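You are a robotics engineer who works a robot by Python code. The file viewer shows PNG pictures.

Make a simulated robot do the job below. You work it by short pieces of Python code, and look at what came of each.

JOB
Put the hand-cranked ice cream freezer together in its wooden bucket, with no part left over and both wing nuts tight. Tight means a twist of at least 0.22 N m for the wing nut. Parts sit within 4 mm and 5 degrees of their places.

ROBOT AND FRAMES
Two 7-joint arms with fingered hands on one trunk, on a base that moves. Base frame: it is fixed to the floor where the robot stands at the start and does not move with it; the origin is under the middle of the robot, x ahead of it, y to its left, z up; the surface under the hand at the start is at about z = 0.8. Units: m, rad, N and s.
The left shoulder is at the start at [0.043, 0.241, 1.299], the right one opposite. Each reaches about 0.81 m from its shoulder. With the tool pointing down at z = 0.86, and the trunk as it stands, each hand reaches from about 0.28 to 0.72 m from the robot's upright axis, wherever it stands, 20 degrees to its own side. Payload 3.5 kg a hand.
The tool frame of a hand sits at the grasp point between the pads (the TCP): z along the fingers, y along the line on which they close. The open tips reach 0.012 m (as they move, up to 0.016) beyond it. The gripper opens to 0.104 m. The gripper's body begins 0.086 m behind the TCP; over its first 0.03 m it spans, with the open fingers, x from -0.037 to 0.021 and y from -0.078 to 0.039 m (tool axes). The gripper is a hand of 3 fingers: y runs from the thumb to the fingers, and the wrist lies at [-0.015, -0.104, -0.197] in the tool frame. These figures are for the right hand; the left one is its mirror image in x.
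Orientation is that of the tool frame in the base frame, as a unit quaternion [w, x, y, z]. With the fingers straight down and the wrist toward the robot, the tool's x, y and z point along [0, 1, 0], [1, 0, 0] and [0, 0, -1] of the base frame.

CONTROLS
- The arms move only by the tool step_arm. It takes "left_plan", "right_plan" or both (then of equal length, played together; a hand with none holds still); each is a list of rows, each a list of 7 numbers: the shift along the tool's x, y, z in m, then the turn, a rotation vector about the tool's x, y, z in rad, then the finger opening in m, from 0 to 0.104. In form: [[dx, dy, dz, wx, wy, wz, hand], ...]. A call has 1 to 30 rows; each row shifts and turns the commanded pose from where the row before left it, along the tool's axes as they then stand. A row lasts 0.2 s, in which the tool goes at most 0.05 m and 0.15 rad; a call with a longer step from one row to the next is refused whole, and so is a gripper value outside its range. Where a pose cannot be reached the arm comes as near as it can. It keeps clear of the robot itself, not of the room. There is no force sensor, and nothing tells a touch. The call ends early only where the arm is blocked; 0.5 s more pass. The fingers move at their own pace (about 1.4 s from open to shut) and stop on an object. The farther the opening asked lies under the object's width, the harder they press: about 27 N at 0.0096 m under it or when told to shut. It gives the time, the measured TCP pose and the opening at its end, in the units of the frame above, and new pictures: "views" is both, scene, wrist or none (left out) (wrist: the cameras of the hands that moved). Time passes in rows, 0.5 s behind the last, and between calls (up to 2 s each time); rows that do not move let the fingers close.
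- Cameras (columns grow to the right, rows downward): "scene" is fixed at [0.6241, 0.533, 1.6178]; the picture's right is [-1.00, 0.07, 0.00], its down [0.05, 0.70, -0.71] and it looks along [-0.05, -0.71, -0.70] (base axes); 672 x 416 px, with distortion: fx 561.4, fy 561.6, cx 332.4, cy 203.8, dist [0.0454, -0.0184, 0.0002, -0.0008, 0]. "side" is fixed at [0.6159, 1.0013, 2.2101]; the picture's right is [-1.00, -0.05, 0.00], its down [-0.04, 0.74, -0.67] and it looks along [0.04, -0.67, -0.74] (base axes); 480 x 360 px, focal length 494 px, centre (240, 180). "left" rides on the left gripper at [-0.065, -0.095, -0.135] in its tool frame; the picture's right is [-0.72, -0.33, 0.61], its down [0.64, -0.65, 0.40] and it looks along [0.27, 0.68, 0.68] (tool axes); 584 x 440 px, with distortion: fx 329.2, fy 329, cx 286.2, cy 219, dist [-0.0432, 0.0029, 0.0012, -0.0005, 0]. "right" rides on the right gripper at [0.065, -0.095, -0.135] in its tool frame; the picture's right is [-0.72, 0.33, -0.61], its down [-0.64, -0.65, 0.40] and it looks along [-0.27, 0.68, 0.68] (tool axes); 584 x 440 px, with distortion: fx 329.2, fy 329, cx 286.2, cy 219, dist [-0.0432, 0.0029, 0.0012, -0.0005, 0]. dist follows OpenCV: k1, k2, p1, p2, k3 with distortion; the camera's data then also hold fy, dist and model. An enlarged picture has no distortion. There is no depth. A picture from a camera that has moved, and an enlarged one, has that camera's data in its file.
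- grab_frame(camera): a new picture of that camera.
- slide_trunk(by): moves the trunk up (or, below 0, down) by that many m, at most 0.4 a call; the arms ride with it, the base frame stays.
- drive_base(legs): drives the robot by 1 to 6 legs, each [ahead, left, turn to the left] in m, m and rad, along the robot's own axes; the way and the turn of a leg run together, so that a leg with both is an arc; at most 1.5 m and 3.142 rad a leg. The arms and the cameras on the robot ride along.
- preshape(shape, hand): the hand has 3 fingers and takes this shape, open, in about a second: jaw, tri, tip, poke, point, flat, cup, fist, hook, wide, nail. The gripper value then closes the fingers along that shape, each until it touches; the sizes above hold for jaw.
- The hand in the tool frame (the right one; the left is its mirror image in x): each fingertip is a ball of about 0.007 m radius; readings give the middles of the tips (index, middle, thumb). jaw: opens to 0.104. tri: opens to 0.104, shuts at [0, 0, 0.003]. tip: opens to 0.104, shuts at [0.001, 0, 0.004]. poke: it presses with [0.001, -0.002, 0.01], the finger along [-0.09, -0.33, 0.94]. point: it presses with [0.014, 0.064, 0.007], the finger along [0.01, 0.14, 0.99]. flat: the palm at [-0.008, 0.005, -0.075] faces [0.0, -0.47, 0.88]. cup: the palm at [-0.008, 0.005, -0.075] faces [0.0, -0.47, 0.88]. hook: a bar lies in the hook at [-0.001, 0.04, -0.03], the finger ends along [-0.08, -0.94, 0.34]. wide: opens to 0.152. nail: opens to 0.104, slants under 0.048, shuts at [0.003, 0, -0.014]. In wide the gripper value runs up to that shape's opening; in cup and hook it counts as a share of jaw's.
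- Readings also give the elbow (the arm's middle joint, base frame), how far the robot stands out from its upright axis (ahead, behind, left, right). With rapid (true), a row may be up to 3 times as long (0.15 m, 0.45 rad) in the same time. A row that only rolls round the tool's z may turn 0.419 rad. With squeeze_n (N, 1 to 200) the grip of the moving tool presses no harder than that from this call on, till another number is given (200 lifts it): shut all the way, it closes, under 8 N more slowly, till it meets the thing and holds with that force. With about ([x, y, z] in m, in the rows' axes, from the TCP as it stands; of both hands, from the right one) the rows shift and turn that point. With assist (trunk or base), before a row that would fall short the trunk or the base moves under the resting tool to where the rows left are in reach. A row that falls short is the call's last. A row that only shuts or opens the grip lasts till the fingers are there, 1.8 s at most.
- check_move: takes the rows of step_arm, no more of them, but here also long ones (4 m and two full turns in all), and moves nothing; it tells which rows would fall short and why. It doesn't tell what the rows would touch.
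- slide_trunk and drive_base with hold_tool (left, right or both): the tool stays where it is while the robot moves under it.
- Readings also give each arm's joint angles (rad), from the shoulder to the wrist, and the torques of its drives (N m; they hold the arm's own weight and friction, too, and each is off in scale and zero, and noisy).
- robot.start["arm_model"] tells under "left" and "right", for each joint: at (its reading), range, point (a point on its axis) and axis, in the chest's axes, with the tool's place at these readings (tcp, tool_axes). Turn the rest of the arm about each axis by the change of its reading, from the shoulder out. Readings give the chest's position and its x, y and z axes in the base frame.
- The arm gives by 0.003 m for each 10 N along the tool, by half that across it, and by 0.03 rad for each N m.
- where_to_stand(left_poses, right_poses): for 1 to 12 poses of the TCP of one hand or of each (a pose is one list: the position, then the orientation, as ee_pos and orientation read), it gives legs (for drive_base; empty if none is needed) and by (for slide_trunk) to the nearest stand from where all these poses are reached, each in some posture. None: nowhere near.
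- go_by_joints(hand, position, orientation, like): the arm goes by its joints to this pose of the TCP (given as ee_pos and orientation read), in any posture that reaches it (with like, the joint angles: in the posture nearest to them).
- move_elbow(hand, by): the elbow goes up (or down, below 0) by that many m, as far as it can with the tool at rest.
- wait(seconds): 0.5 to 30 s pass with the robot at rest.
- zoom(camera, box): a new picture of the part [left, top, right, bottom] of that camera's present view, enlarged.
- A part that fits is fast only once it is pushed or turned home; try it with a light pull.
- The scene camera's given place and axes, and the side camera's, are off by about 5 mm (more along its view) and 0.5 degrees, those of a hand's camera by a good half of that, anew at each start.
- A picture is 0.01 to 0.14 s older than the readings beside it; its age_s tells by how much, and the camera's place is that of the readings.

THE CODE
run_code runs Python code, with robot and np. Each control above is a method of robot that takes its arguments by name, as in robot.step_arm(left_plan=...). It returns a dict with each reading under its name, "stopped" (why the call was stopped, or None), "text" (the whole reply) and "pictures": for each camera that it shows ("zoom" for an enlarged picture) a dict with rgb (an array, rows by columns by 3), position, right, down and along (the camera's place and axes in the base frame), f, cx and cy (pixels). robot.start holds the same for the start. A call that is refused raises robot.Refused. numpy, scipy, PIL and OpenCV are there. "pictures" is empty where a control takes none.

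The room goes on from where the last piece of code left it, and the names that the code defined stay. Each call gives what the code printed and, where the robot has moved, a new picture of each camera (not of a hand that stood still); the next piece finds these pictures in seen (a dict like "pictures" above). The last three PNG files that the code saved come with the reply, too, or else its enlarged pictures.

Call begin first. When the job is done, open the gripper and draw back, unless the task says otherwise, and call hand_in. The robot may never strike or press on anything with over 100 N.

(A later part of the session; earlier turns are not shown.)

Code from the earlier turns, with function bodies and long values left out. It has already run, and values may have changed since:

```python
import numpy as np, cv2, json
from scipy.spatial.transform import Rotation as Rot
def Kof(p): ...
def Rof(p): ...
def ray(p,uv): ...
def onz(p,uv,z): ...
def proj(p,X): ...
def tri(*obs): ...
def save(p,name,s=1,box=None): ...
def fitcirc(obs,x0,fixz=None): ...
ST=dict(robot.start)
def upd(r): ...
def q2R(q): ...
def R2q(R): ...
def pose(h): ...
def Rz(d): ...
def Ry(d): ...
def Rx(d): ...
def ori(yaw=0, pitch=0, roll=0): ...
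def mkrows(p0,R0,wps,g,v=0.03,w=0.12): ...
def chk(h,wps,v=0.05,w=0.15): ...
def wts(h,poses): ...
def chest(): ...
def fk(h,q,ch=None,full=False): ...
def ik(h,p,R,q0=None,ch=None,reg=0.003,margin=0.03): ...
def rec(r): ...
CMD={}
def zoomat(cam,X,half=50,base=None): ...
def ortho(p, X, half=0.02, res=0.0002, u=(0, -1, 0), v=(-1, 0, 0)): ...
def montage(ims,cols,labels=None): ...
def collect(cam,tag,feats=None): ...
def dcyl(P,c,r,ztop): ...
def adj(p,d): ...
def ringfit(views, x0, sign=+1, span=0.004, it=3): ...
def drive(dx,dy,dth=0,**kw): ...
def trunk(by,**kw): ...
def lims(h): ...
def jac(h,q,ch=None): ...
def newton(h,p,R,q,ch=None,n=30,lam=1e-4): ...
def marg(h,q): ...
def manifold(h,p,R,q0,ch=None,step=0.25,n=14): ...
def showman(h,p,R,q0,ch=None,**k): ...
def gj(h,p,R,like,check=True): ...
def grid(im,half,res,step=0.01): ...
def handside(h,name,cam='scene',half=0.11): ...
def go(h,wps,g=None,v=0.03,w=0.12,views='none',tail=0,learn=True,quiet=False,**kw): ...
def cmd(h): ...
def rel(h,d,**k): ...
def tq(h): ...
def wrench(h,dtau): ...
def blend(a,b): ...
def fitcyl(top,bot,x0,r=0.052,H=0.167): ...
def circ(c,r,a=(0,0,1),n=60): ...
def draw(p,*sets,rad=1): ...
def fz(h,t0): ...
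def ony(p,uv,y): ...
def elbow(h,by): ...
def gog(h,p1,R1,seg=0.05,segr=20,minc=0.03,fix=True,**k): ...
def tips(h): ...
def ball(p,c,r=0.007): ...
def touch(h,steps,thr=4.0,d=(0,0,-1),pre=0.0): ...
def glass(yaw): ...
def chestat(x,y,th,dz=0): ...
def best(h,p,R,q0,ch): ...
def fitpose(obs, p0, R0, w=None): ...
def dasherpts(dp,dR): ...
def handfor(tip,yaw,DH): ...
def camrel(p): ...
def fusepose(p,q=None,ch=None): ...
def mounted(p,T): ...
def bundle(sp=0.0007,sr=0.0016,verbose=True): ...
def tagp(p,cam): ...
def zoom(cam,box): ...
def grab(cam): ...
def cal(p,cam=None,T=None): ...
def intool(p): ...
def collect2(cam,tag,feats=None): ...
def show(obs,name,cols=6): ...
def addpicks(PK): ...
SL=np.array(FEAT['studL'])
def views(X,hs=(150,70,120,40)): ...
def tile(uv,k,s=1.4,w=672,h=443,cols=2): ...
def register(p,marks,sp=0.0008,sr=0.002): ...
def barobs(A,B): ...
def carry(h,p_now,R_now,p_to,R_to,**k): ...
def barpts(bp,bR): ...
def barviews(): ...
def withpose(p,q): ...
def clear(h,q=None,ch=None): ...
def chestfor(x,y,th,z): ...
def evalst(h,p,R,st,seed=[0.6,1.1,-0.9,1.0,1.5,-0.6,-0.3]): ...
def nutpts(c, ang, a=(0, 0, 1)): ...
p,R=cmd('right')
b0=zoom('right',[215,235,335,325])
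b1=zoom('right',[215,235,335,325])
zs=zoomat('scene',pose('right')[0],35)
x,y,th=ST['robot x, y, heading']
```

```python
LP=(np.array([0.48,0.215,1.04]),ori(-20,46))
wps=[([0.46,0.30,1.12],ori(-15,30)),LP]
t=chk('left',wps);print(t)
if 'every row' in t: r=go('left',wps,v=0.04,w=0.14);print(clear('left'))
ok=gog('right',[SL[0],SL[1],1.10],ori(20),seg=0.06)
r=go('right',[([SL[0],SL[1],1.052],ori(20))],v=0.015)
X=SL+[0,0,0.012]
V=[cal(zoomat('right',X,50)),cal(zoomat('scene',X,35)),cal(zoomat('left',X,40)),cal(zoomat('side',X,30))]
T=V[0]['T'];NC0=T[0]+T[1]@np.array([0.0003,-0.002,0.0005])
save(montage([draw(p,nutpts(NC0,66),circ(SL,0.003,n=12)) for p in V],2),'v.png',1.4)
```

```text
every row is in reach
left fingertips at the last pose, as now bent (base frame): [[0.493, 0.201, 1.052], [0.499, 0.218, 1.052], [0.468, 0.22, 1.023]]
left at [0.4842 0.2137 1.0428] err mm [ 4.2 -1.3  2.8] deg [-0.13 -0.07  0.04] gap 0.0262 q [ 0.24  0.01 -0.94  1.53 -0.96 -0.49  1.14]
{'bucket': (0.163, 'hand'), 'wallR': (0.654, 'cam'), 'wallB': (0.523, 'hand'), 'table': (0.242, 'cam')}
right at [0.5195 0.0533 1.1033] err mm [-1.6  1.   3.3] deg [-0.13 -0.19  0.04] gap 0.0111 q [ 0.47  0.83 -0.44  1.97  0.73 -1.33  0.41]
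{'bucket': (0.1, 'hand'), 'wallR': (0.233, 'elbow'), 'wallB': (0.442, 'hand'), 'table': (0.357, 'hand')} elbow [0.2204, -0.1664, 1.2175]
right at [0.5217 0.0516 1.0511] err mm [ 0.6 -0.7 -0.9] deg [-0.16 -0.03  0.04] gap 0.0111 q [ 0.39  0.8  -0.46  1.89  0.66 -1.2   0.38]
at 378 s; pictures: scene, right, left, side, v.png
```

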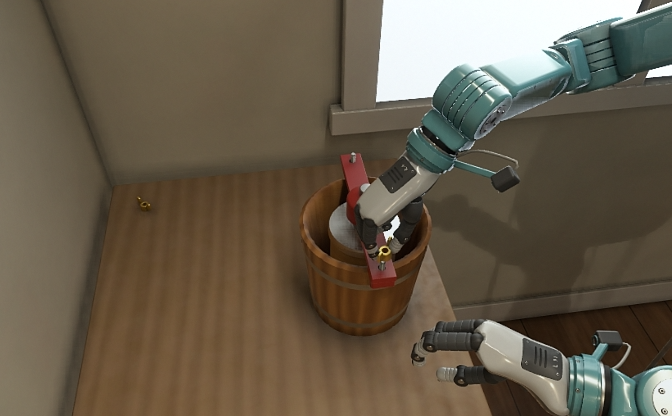

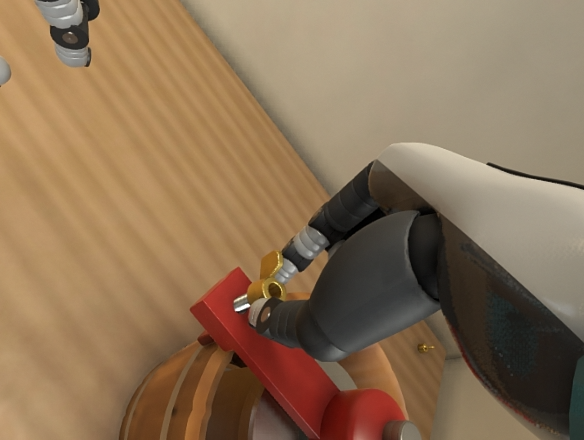

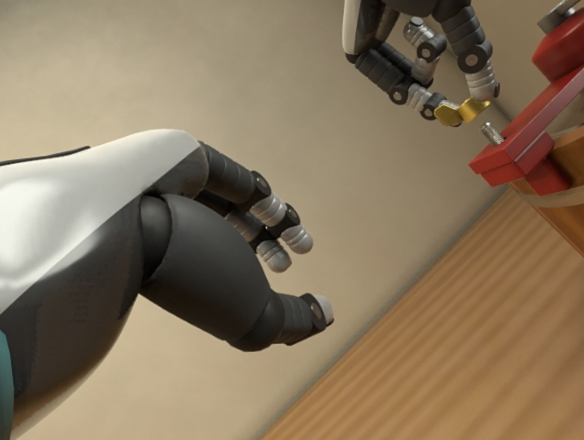

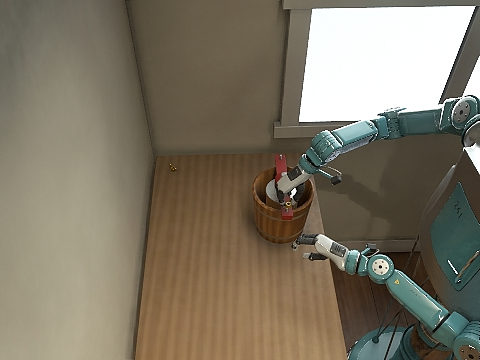

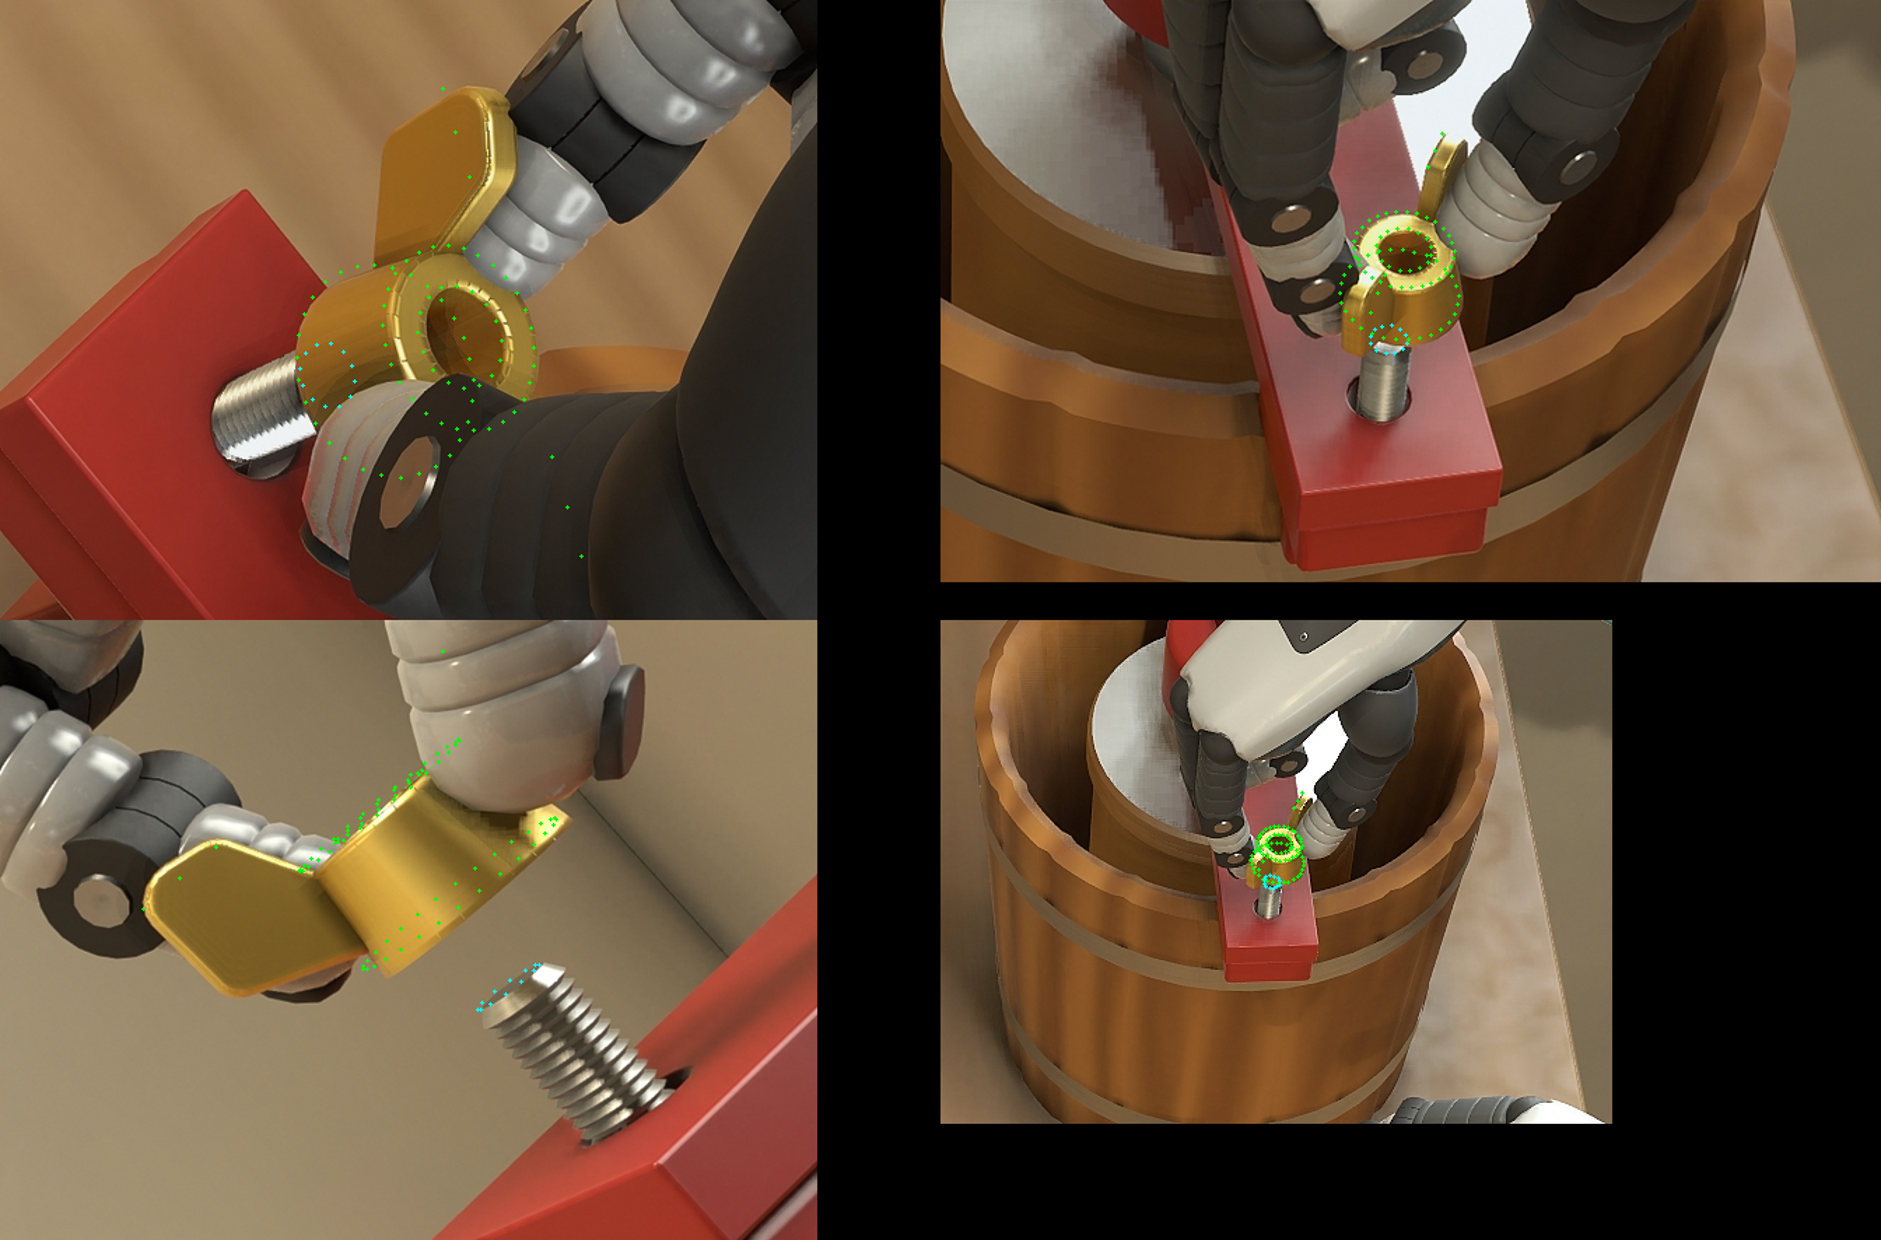

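```python
def upright(p,C,half=0.025,res=0.0001,gridstep=0.005):
    d=np.array(C)-p['position'];d[2]=0;d/=np.linalg.norm(d);u=np.array([d[1],-d[0],0])
    return grid(ortho(p,C,half,res,u=u,v=(0,0,-1)),half,res,gridstep),u
def look(S,name='v.png',dz=0.0,top=None,cams=('left','scene','right')):
    C=np.array(S)+[0,0,dz];ims=[];out={}
    for c in cams:
        p=cal(zoomat(c,C,{'left':48,'scene':35,'right':62,'side':30}[c]));out[c]=p
        if c=='left' and DL is not None: p=out[c]=withpose(p,DL)
        im,u=upright(p,C,0.03,0.0001);ims.append(im);out[c+'_u']=u
    save(montage(ims,3),name);print({c:out[c+'_u'].round(2) for c in cams});return out
DL=None
DL,_=register(V[2],[(tile((511,987),2),SL)])
o=look(SL)
```

```text
reg [-0.2 -0.   0.1 -0.  -0.3 -0.1] res mm [0.02]
{'left': array([-0.6, -0.8,  0. ]), 'scene': array([-0.98,  0.21,  0.  ]), 'right': array([-0.25, -0.97,  0.  ])}
at 378 s; pictures: v.png
```

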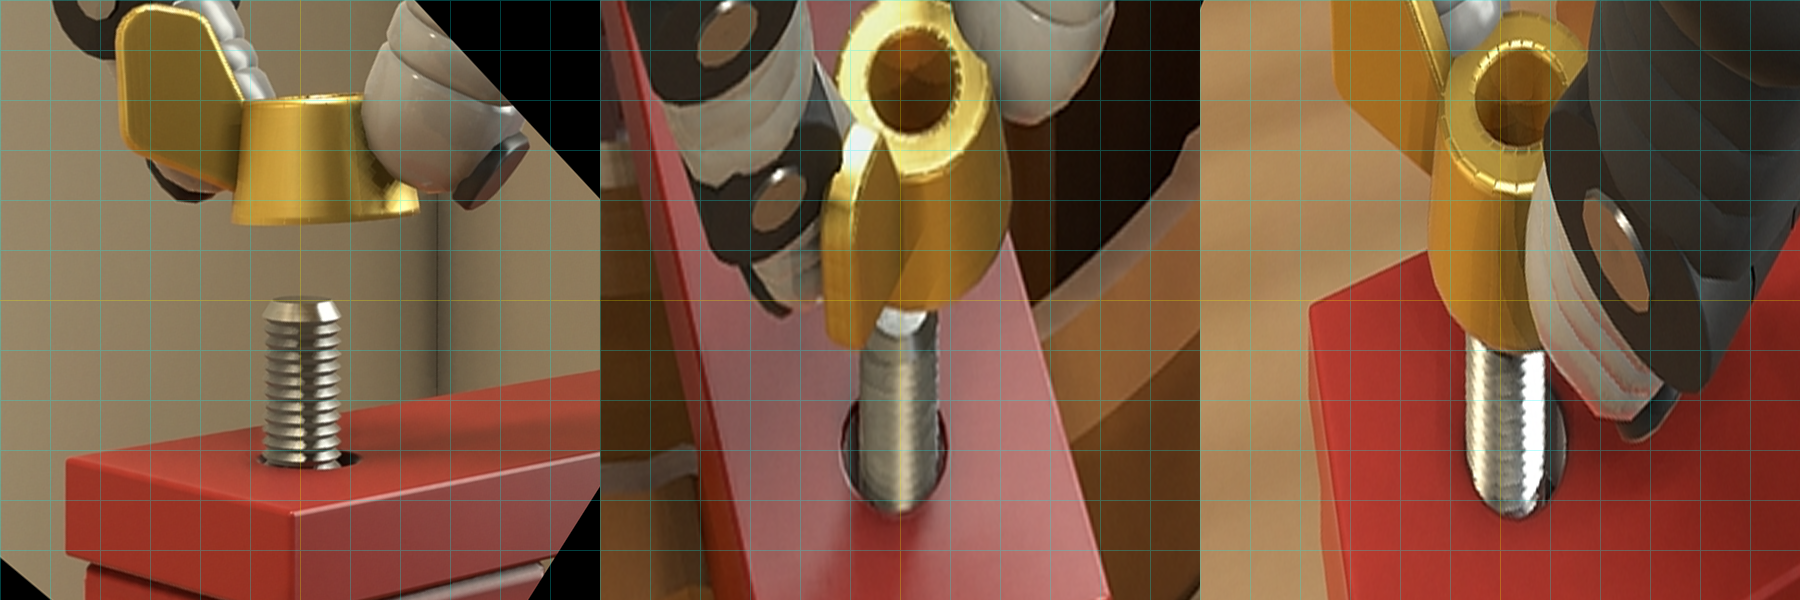

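```python
nb=SL+np.array([-0.00205,-0.00146,0.0083]);nR=Rot.from_rotvec([-0.046,0.035,0]).as_matrix()
carry('right',nb,nR,SL+[0,0,0.0045],np.eye(3),v=0.004,w=0.03)
r=rel('right',[0,0,-0.0035],v=0.003,learn=False)
o=look(SL)
```

```text
right at [0.5223 0.0521 1.048 ] err mm [-0.5 -0.9 -0.1] deg [-0.07 -0.18  0.03] gap 0.0111 q [ 0.34  0.81 -0.44  1.9   0.67 -1.11  0.38]
right at [0.5245 0.0539 1.0447] err mm [1.7 0.9 0.1] deg [-0.07 -0.18  0.03] gap 0.0094 q [ 0.34  0.8  -0.44  1.88  0.66 -1.1   0.38]
{'left': array([-0.6, -0.8,  0. ]), 'scene': array([-0.98,  0.21,  0.  ]), 'right': array([-0.21, -0.98,  0.  ])}
at 379 s; pictures: scene, right, side, v.png
```

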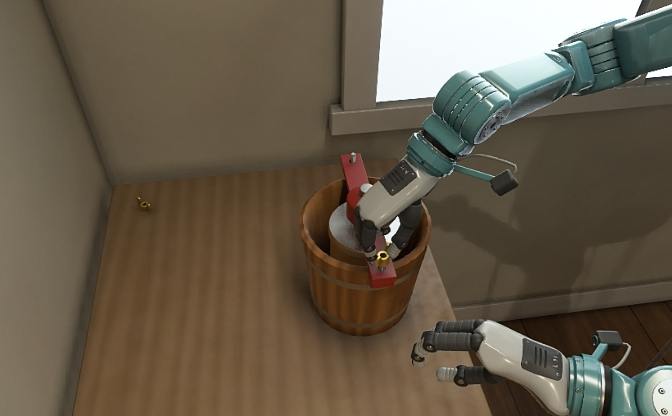

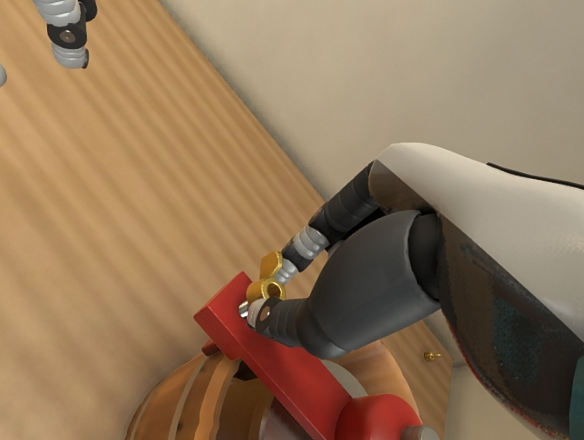

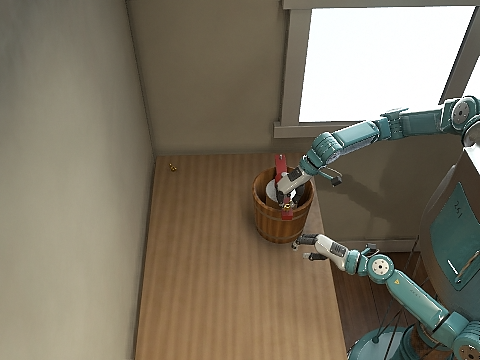

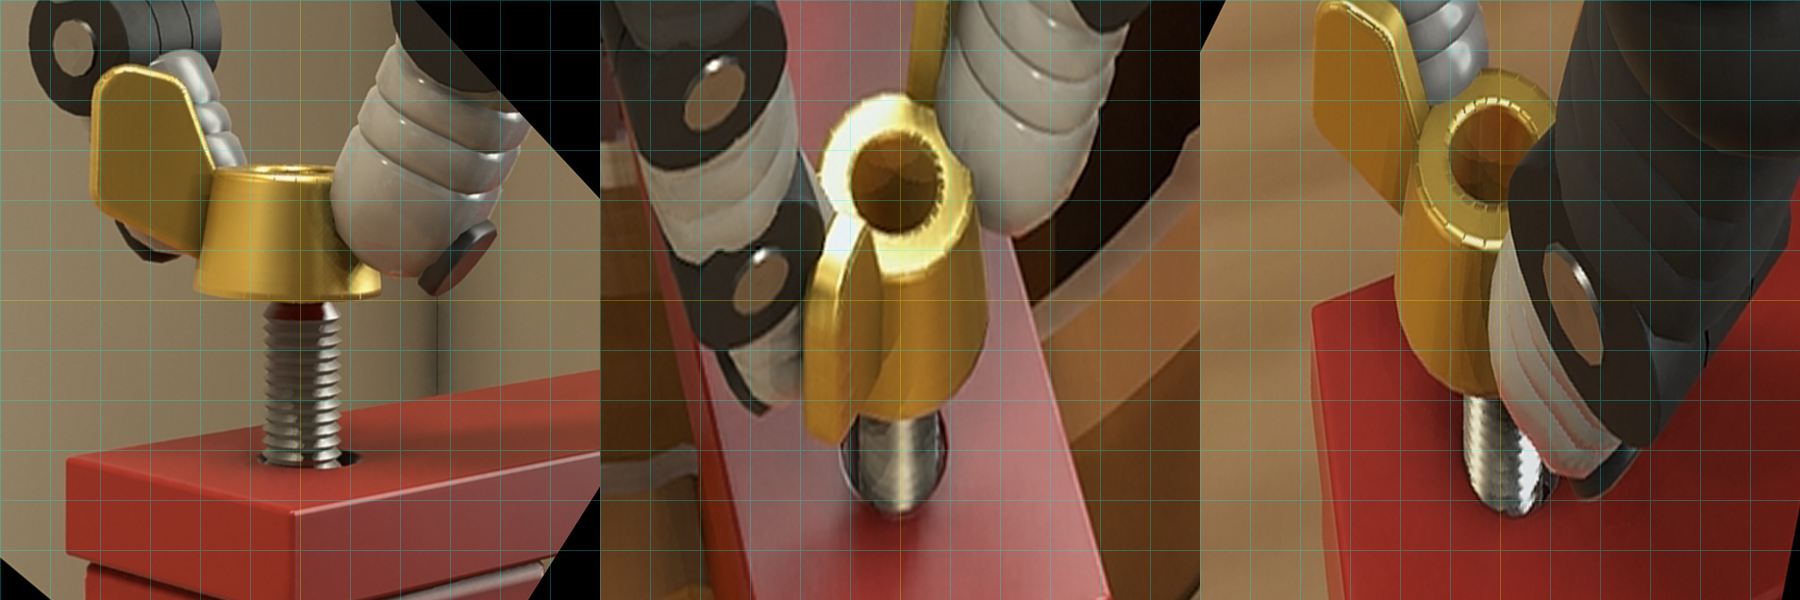

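```python
import inspect
print(ST.keys())
print(pose('right'), cmd('right'))
```

```text
dict_keys(['stopped', 'text', 't', 'left_ee_pos', 'left_orientation', 'left_finger_gap', 'left_shape', 'left_fingertips', 'left_joint angles', 'left_joint torques', 'left_elbow', 'right_ee_pos', 'right_orientation', 'right_finger_gap', 'right_shape', 'right_fingertips', 'right_joint angles', 'right_joint torques', 'right_elbow', 'trunk travel left (down, up)', 'robot x, y, heading', 'stands out', 'chest position', 'chest axes', 'pictures', 'arm_model', "left joints allow a turn about the tool's z of", 'taken', 'left hand out of reach, approached as far as the arm can', "right joints allow a turn about the tool's z of", 'right hand out of reach, approached as far as the arm can'])
(array([0.5245, 0.0539, 1.0447]), array([[-0.3433,  0.9385,  0.0382],
       [ 0.9388,  0.3416,  0.0441],
       [ 0.0283,  0.0509, -0.9983]])) (array([0.5228, 0.053 , 1.0446]), array([[-0.3427,  0.9388,  0.0351],
       [ 0.9389,  0.3411,  0.0453],
       [ 0.0305,  0.0485, -0.9984]]))
at 379 s; pictures: none, as the robot has not moved
```

```python
o=look(SL,'v.png',dz=0.005)
print(ST['text'])
```

```text
{'left': array([-0.6, -0.8,  0. ]), 'scene': array([-0.98,  0.21,  0.  ]), 'right': array([-0.21, -0.98,  0.  ])}
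t: 0.0
left_ee_pos: [0.4715, 0.133, 1.1759]
left_orientation: [0.0, 0.707, 0.707, 0.001]
left_finger_gap: 0.1036
left_shape: jaw
left_fingertips: [[-0.007, 0.0576, 0.0032], [0.0115, 0.0593, 0.004], [0.0005, -0.0585, 0.0018]]
left_joint angles: [1.208, 0.473, -0.784, 2.072, 0.756, -2.011, 1.018]
left_joint torques: [11.9, -1.08, 4.74, 2.79, -0.34, 0.49, 0.04]
left_elbow: [0.3051, 0.3591, 1.2048]
right_ee_pos: [0.4647, -0.2243, 1.1588]
right_orientation: [0.0, 0.707, 0.708, 0.0]
right_finger_gap: 0.1035
right_shape: jaw
right_fingertips: [[0.0065, 0.0587, 0.003], [-0.0108, 0.0587, 0.0042], [0.0001, -0.0591, 0.002]]
right_joint angles: [0.93, 0.6, -0.436, 2.168, 0.712, -2.007, 0.733]
right_joint torques: [11.86, 1.98, 4.95, 0.93, -0.32, 0.49, 0.09]
right_elbow: [0.2554, -0.4009, 1.1521]
trunk travel left (down, up): [-0.395, 0.359]
robot x, y, heading: [0.0013, -0.0011, -0.0]
stands out: [0.548, 0.24, 0.432, 0.473]
chest position: [0.0231, -0.0004, 1.3007]
chest axes: [[0.9979, 0.0, -0.0644], [0.0, 1.0, 0.0], [0.0644, 0.0, 0.9979]]
at 379 s; pictures: v.png
```

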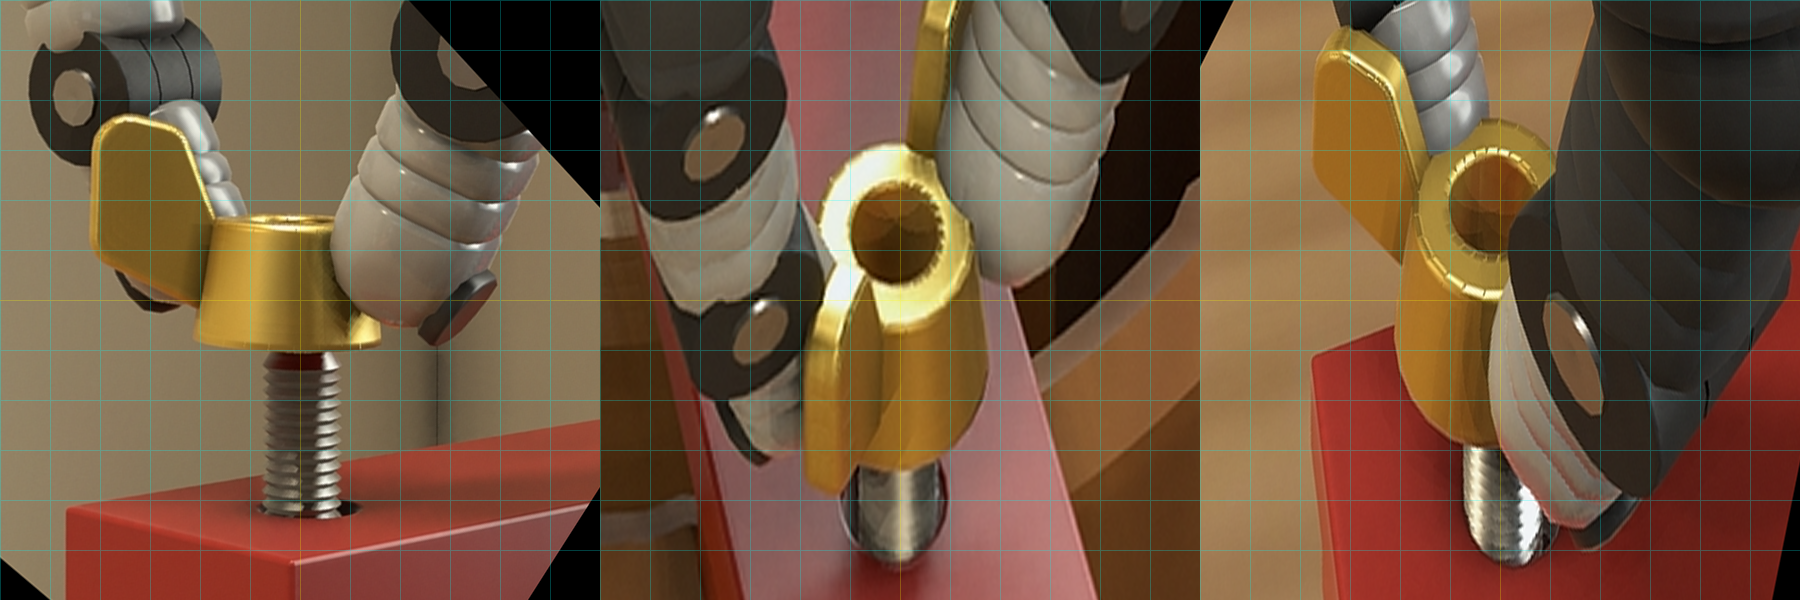

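```python
OFF=np.array([0.0003,-0.002,0.0005])
p,R=cmd('right')
c=p+R@OFF
base=c+np.array([0,0,-0.012])
dR=Rot.from_rotvec(np.radians(1.3)*np.array([-0.8,0.6,0])).as_matrix()
p2=base+dR@(p-base)+np.array([-0.0008,-0.0011,0.0005]);R2=dR@R
go('right',[(p2,R2)],v=0.003,w=0.03,learn=False)
AX=p2+R2@OFF;print('AX',AX)
def turnwps(h,A,deg,dz=0.0,step=6.0):
    p,R=cmd(h);n=int(np.ceil(abs(deg)/step));out=[]
    for i in range(1,n+1):
        Q=Rz(deg*i/n);out.append((A+Q@(p-A)+np.array([0,0,dz*i/n]),Q@R))
    return out
w=turnwps('right',AX,100)
print(chk('right',w))
for i in (0,len(w)//2,-1):
    print(w[i][0].round(4))
o=look(SL,'v.png',dz=0.005)
```

```text
right at [0.5234 0.0523 1.0456] err mm [1.2 0.2 0.5] deg [0.39 0.01 0.1 ] gap 0.0092 q [ 0.36  0.8  -0.44  1.88  0.66 -1.13  0.38]
AX [0.5202 0.0517 1.0445]
every row is in reach
right fingertips at the last pose, as now bent (base frame): [[0.513, 0.062, 1.039], [0.528, 0.055, 1.103], [0.527, 0.04, 1.041]]
[0.5221 0.0523 1.0451]
[0.5211 0.0535 1.0451]
[0.5195 0.0536 1.0451]
{'left': array([-0.6, -0.8,  0. ]), 'scene': array([-0.98,  0.21,  0.  ]), 'right': array([-0.22, -0.98,  0.  ])}
at 380 s; pictures: scene, side, v.png
```

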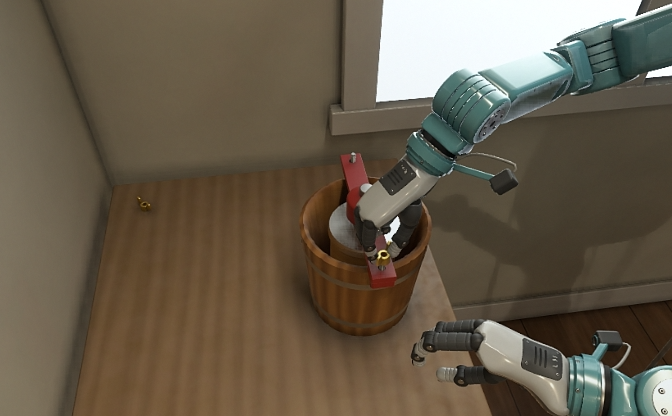

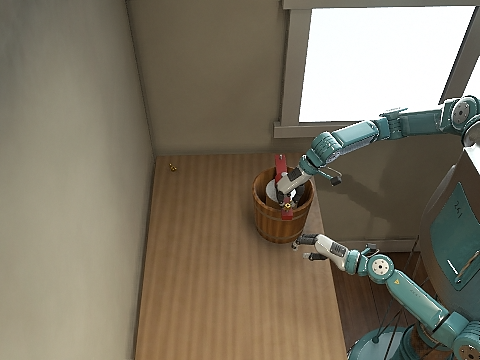

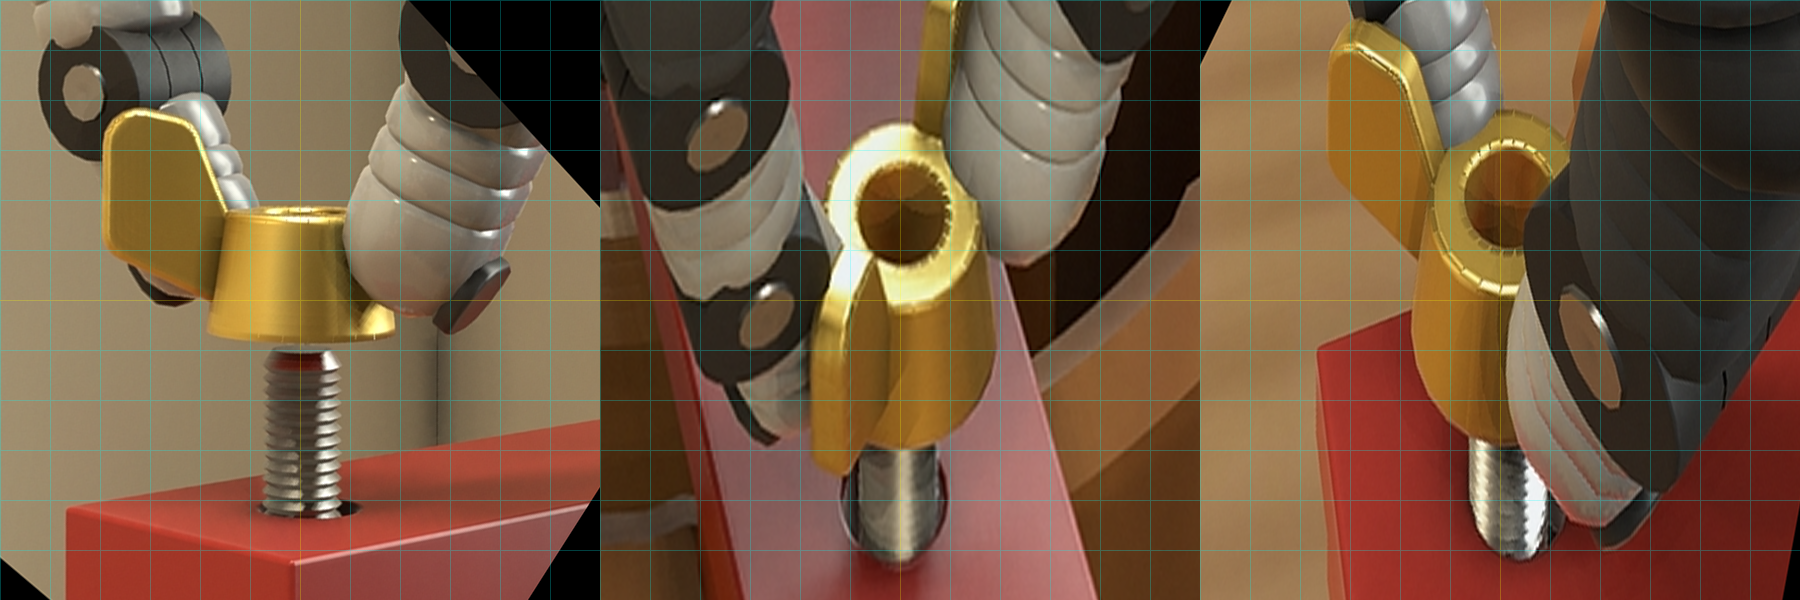

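```python
p,R=cmd('right');CMD['right']=(p+np.array([0.0004,-0.0001,0]),R);
CMD['right']=(p,R)
w=turnwps('right',AX,100)
w=[(a+np.array([0.0003,-0.0002,0]),b) for a,b in w]
AX=AX+np.array([0.0003,-0.0002,0])
go('right',w,v=0.01,w=0.12,learn=False)
o=look(SL,'v.png',dz=0.005)
```

```text
right at [0.52   0.0531 1.0443] err mm [ 0.2 -0.3 -0.8] deg [ 0.28 -0.11 -0.11] gap 0.0092 q [ 0.95  0.58 -0.73  0.92  1.55 -1.74 -1.77]
{'left': array([-0.6, -0.8,  0. ]), 'scene': array([-0.98,  0.21,  0.  ]), 'right': array([ 1.  , -0.06,  0.  ])}
at 384 s; pictures: scene, right, side, v.png
```

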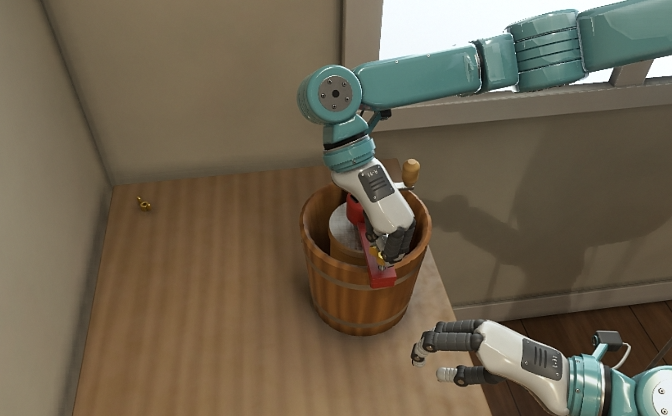

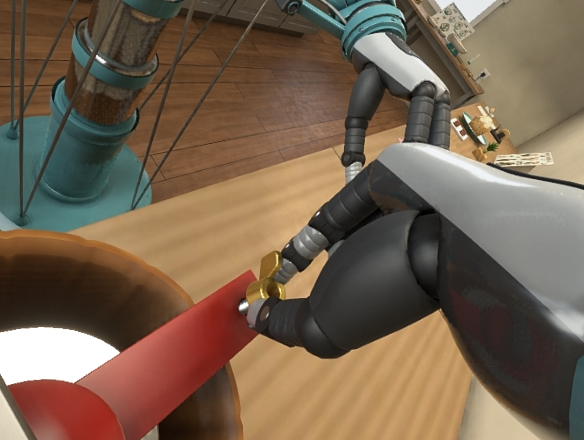

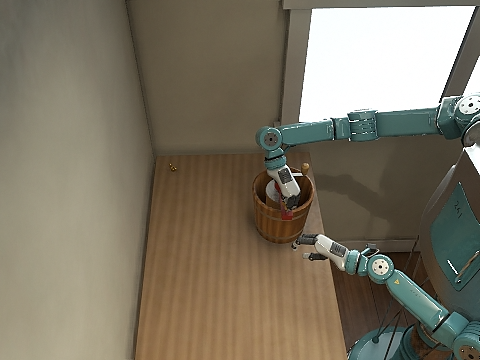

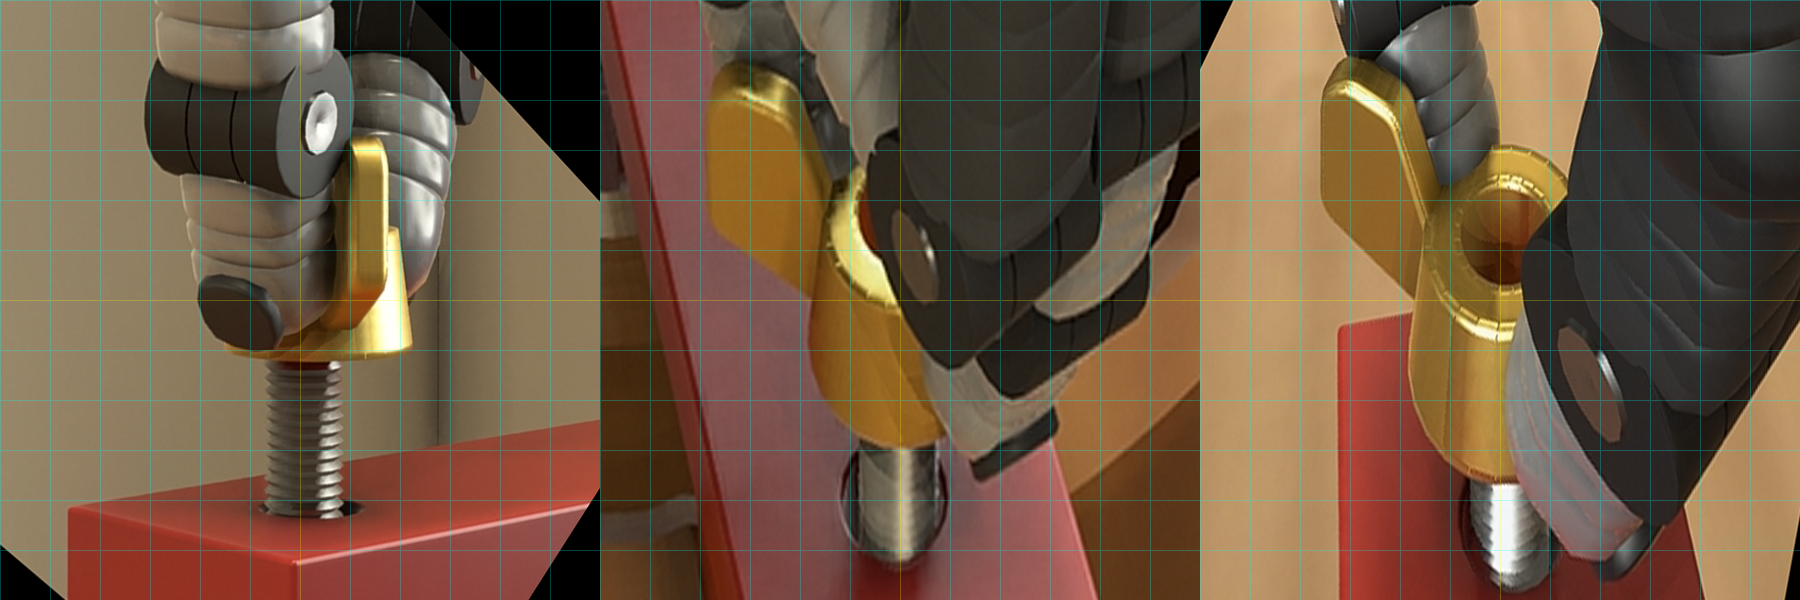

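```python
def yawof(R): return np.degrees(np.arctan2(R[1,1],R[0,1]))
p,R=cmd('right')
AX=AX+np.array([0,0,0.002])
go('right',[(p+np.array([0,0,0.002]),R)],v=0.002,learn=False)
P120=cmd('right')
def view2(S,dz=0.005,half=0.018,cams=('left','scene'),res=0.0001):
    C=np.array(S)+[0,0,dz];ims=[]
    for c in cams:
        p=cal(zoomat(c,C,{'left':48,'scene':35,'right':62,'side':30}[c]))
        if c=='left' and DL is not None: p=withpose(p,DL)
        im,u=upright(p,C,half,res);ims.append(im)
    return ims
A_=[];B_=[]
for k in range(5):
    if k: go('right',turnwps('right',AX,-45),v=0.01,w=0.12,learn=False)
    a,b=view2(SL);A_.append(a);B_.append(b);print(round(yawof(cmd('right')[1]),1),ST['chest position'],tq('right'))
save(montage(A_+B_,5),'v.png')
```

```text
right at [0.5197 0.0519 1.0465] err mm [-0.1 -1.5 -0.6] deg [ 0.02 -0.06 -0.33] gap 0.0092 q [ 0.95  0.58 -0.73  0.93  1.55 -1.74 -1.76]
120.0 [0.0187, 0.2631, 1.3993] [14.95  3.27  4.88  2.17  0.56 -0.29  0.12]
right at [0.5206 0.055  1.0466] err mm [-0.7  1.6 -0.5] deg [ 0.13 -0.02 -0.19] gap 0.0092 q [ 0.63  0.81 -0.57  1.45  1.48 -1.24 -0.93]
75.0 [0.0186, 0.2632, 1.3993] [11.01  5.82  6.73  2.17  0.56  0.39  0.06]
right at [0.5219 0.0526 1.0467] err mm [-0.5  0.3 -0.4] deg [ 0.1   0.01 -0.17] gap 0.0113 q [ 0.4   0.86 -0.49  1.83  0.84 -1.05  0.17]
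30.0 [0.0187, 0.2633, 1.3993] [ 9.85  5.47  6.59  2.41 -0.02  0.58  0.08]
right at [0.5239 0.0521 1.0469] err mm [ 1.6  1.4 -0.2] deg [ 0.14 -0.15  0.04] gap 0.0095 q [ 0.37  0.61 -0.48  1.94  0.18 -1.52  0.96]
-15.0 [0.0187, 0.2631, 1.3997] [ 9.18  3.47  4.74  3.07 -0.49  0.33  0.1 ]
right at [0.5237 0.0487 1.0476] err mm [ 2.5 -1.   0.5] deg [-0.05 -0.3   0.15] gap 0.0095 q [ 0.5   0.31 -0.49  1.72 -0.22 -1.99  1.45]
-60.0 [0.0187, 0.2631, 1.3991] [11.83  0.76  2.89  2.89 -0.51  0.22  0.03]
at 393 s; pictures: scene, right, side, v.png
```

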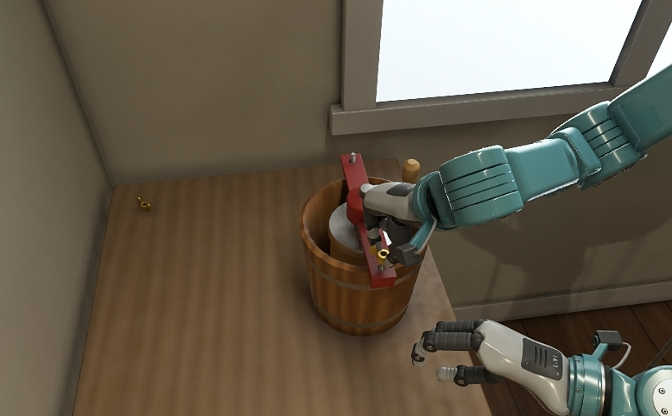

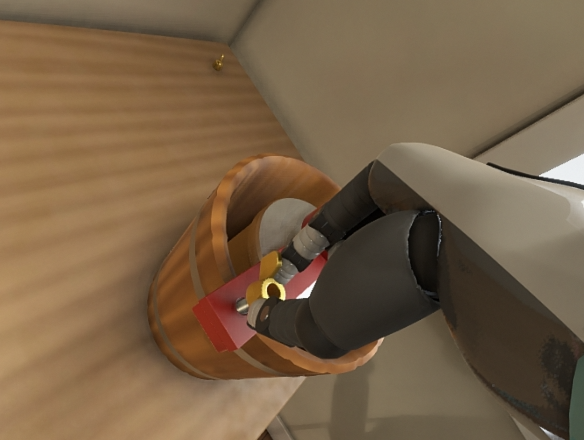

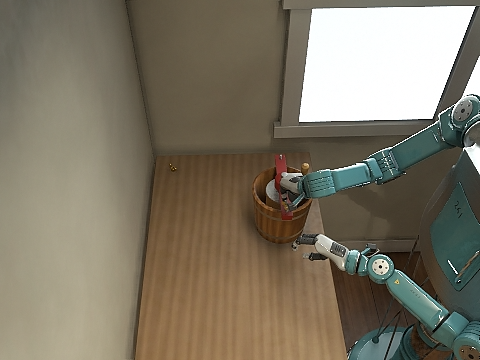

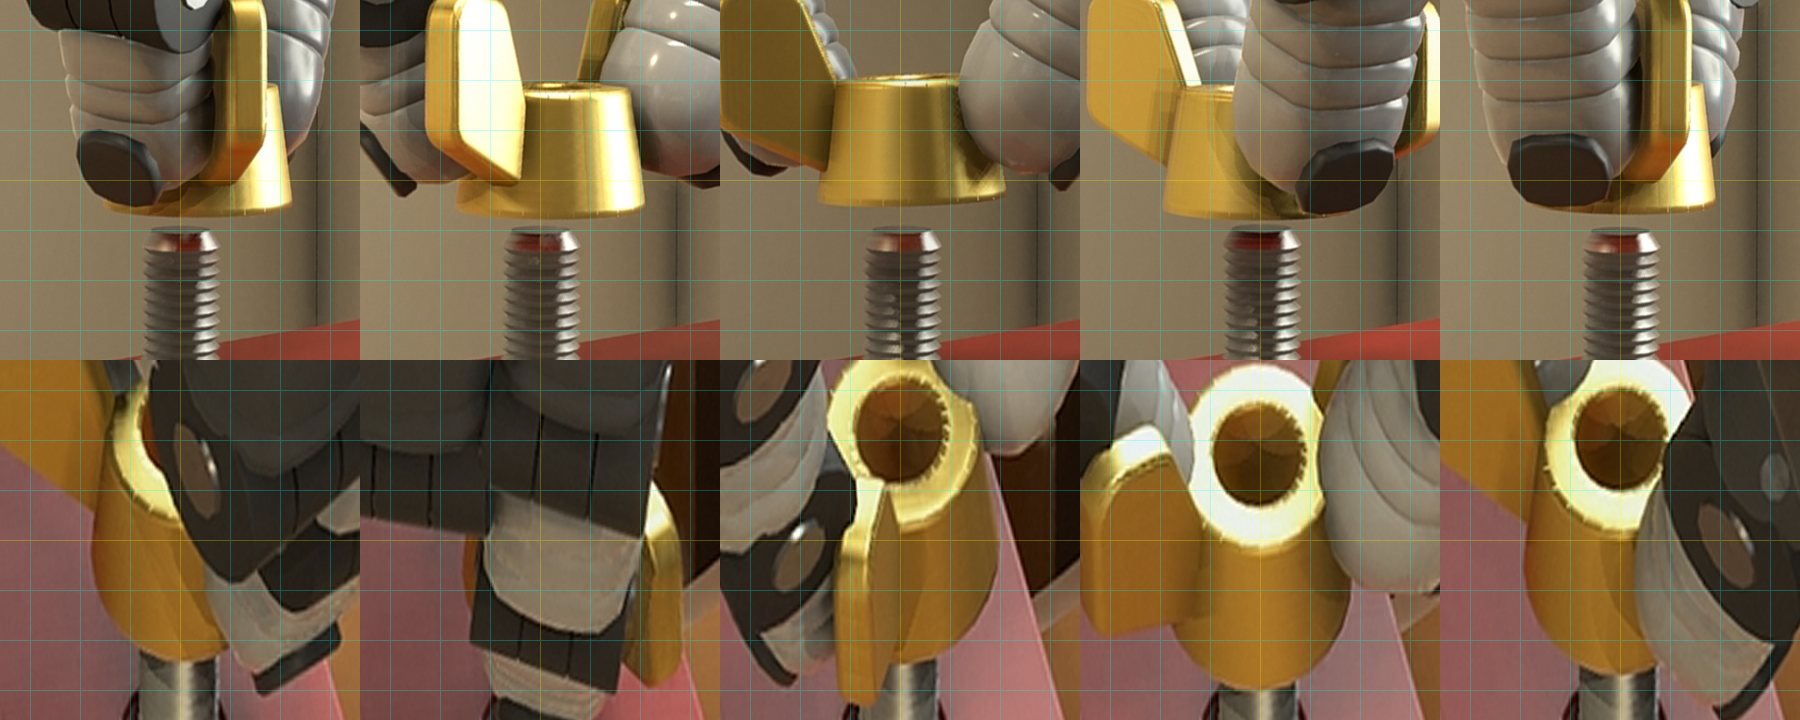

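```python
def corr(y):
    s=(y-30)/90;return np.array([0.5+0.5*s,0.3+0.6*s,0])*1e-3
def poseat(y,dz=0.0):
    Q=Rz(y-120);return (AX+Q@(P120[0]-AX)+corr(y)+np.array([0,0,dz]),Q@P120[1])
go('right',[poseat(y) for y in np.arange(-54,120.1,6)],v=0.01,w=0.12,learn=False)
o=look(SL,'v.png',dz=0.005)
```

```text
right at [0.5217 0.0554 1.0474] err mm [0.9 1.1 0.3] deg [ 0.03 -0.06  0.15] gap 0.0094 q [ 0.97  0.57 -0.75  0.91  1.56 -1.74 -1.77]
{'left': array([-0.6, -0.8,  0. ]), 'scene': array([-0.98,  0.21,  0.  ]), 'right': array([ 1.  , -0.03,  0.  ])}
at 399 s; pictures: scene, right, side, v.png
```

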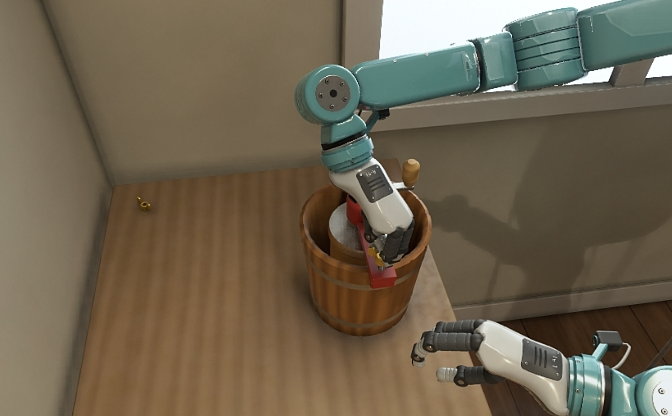

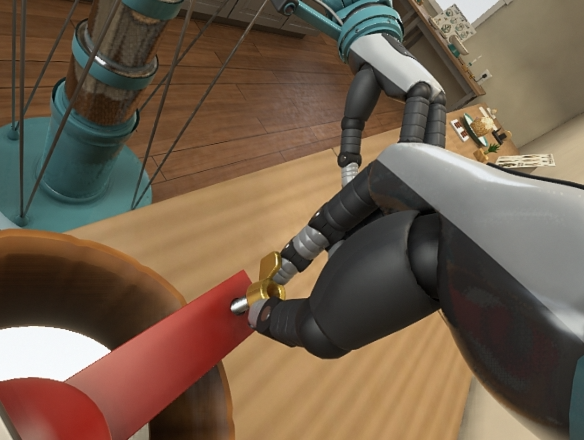

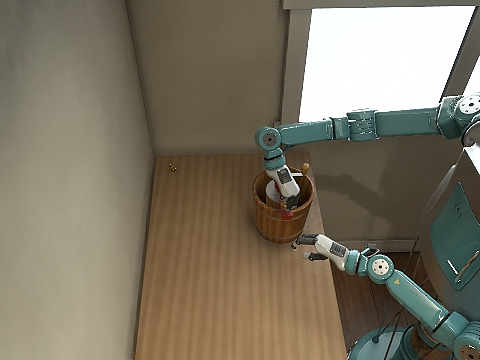

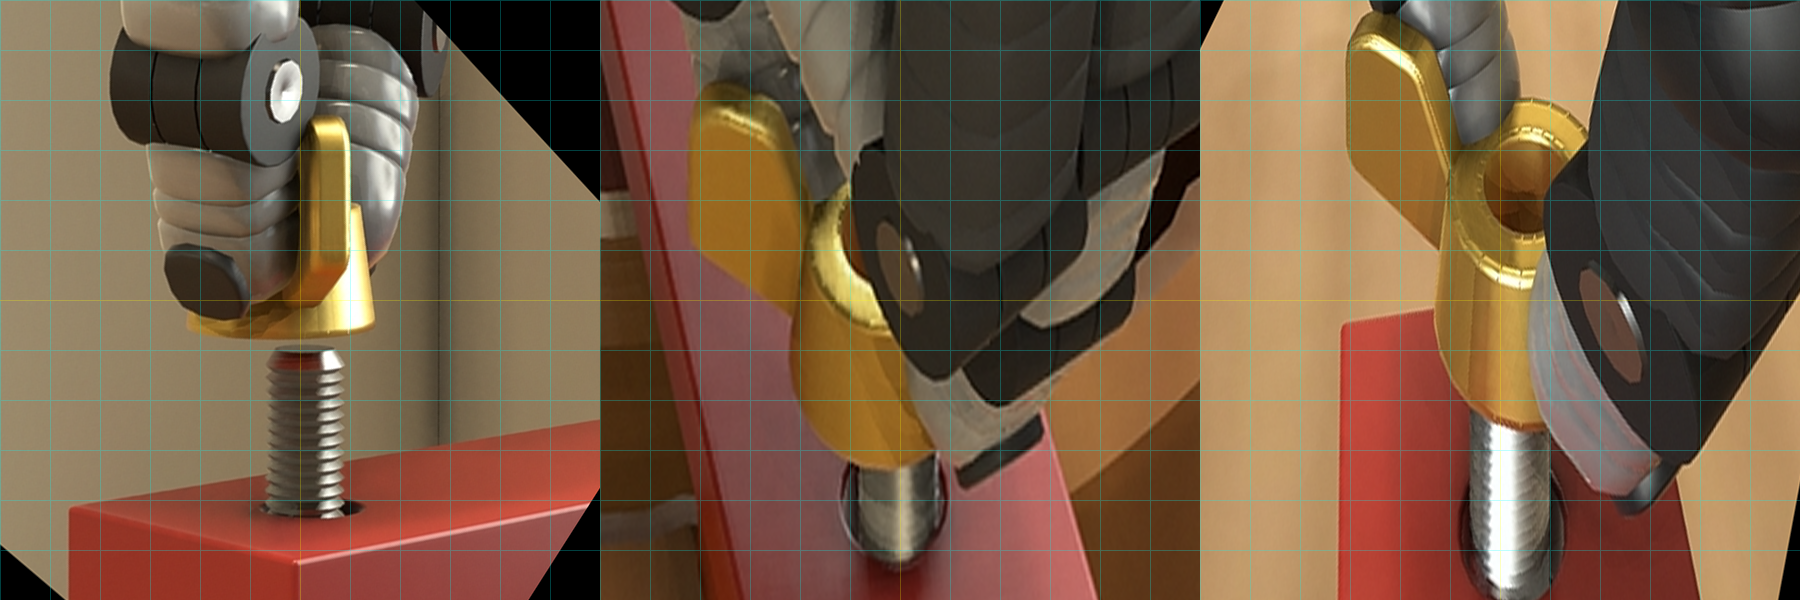

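```python
def exy(l,s,ul=(-0.6,-0.8),us=(-0.98,0.21)):
    return np.r_[np.linalg.solve(np.array([ul,us]),np.array([l,s])),0]*1e-3
d=-exy(-2.4,-1.75);print(d)
rel('right',d,v=0.002,learn=False)
o=look(SL,'v.png',dz=0.005)
```

```text
[-0.0021 -0.0014 -0.    ]
right at [0.5201 0.0535 1.0476] err mm [1.4 0.6 0.5] deg [-0.08 -0.09  0.15] gap 0.0094 q [ 0.96  0.58 -0.75  0.93  1.56 -1.74 -1.76]
{'left': array([-0.6, -0.8,  0. ]), 'scene': array([-0.98,  0.21,  0.  ]), 'right': array([ 1.  , -0.06,  0.  ])}
at 400 s; pictures: scene, side, v.png
```

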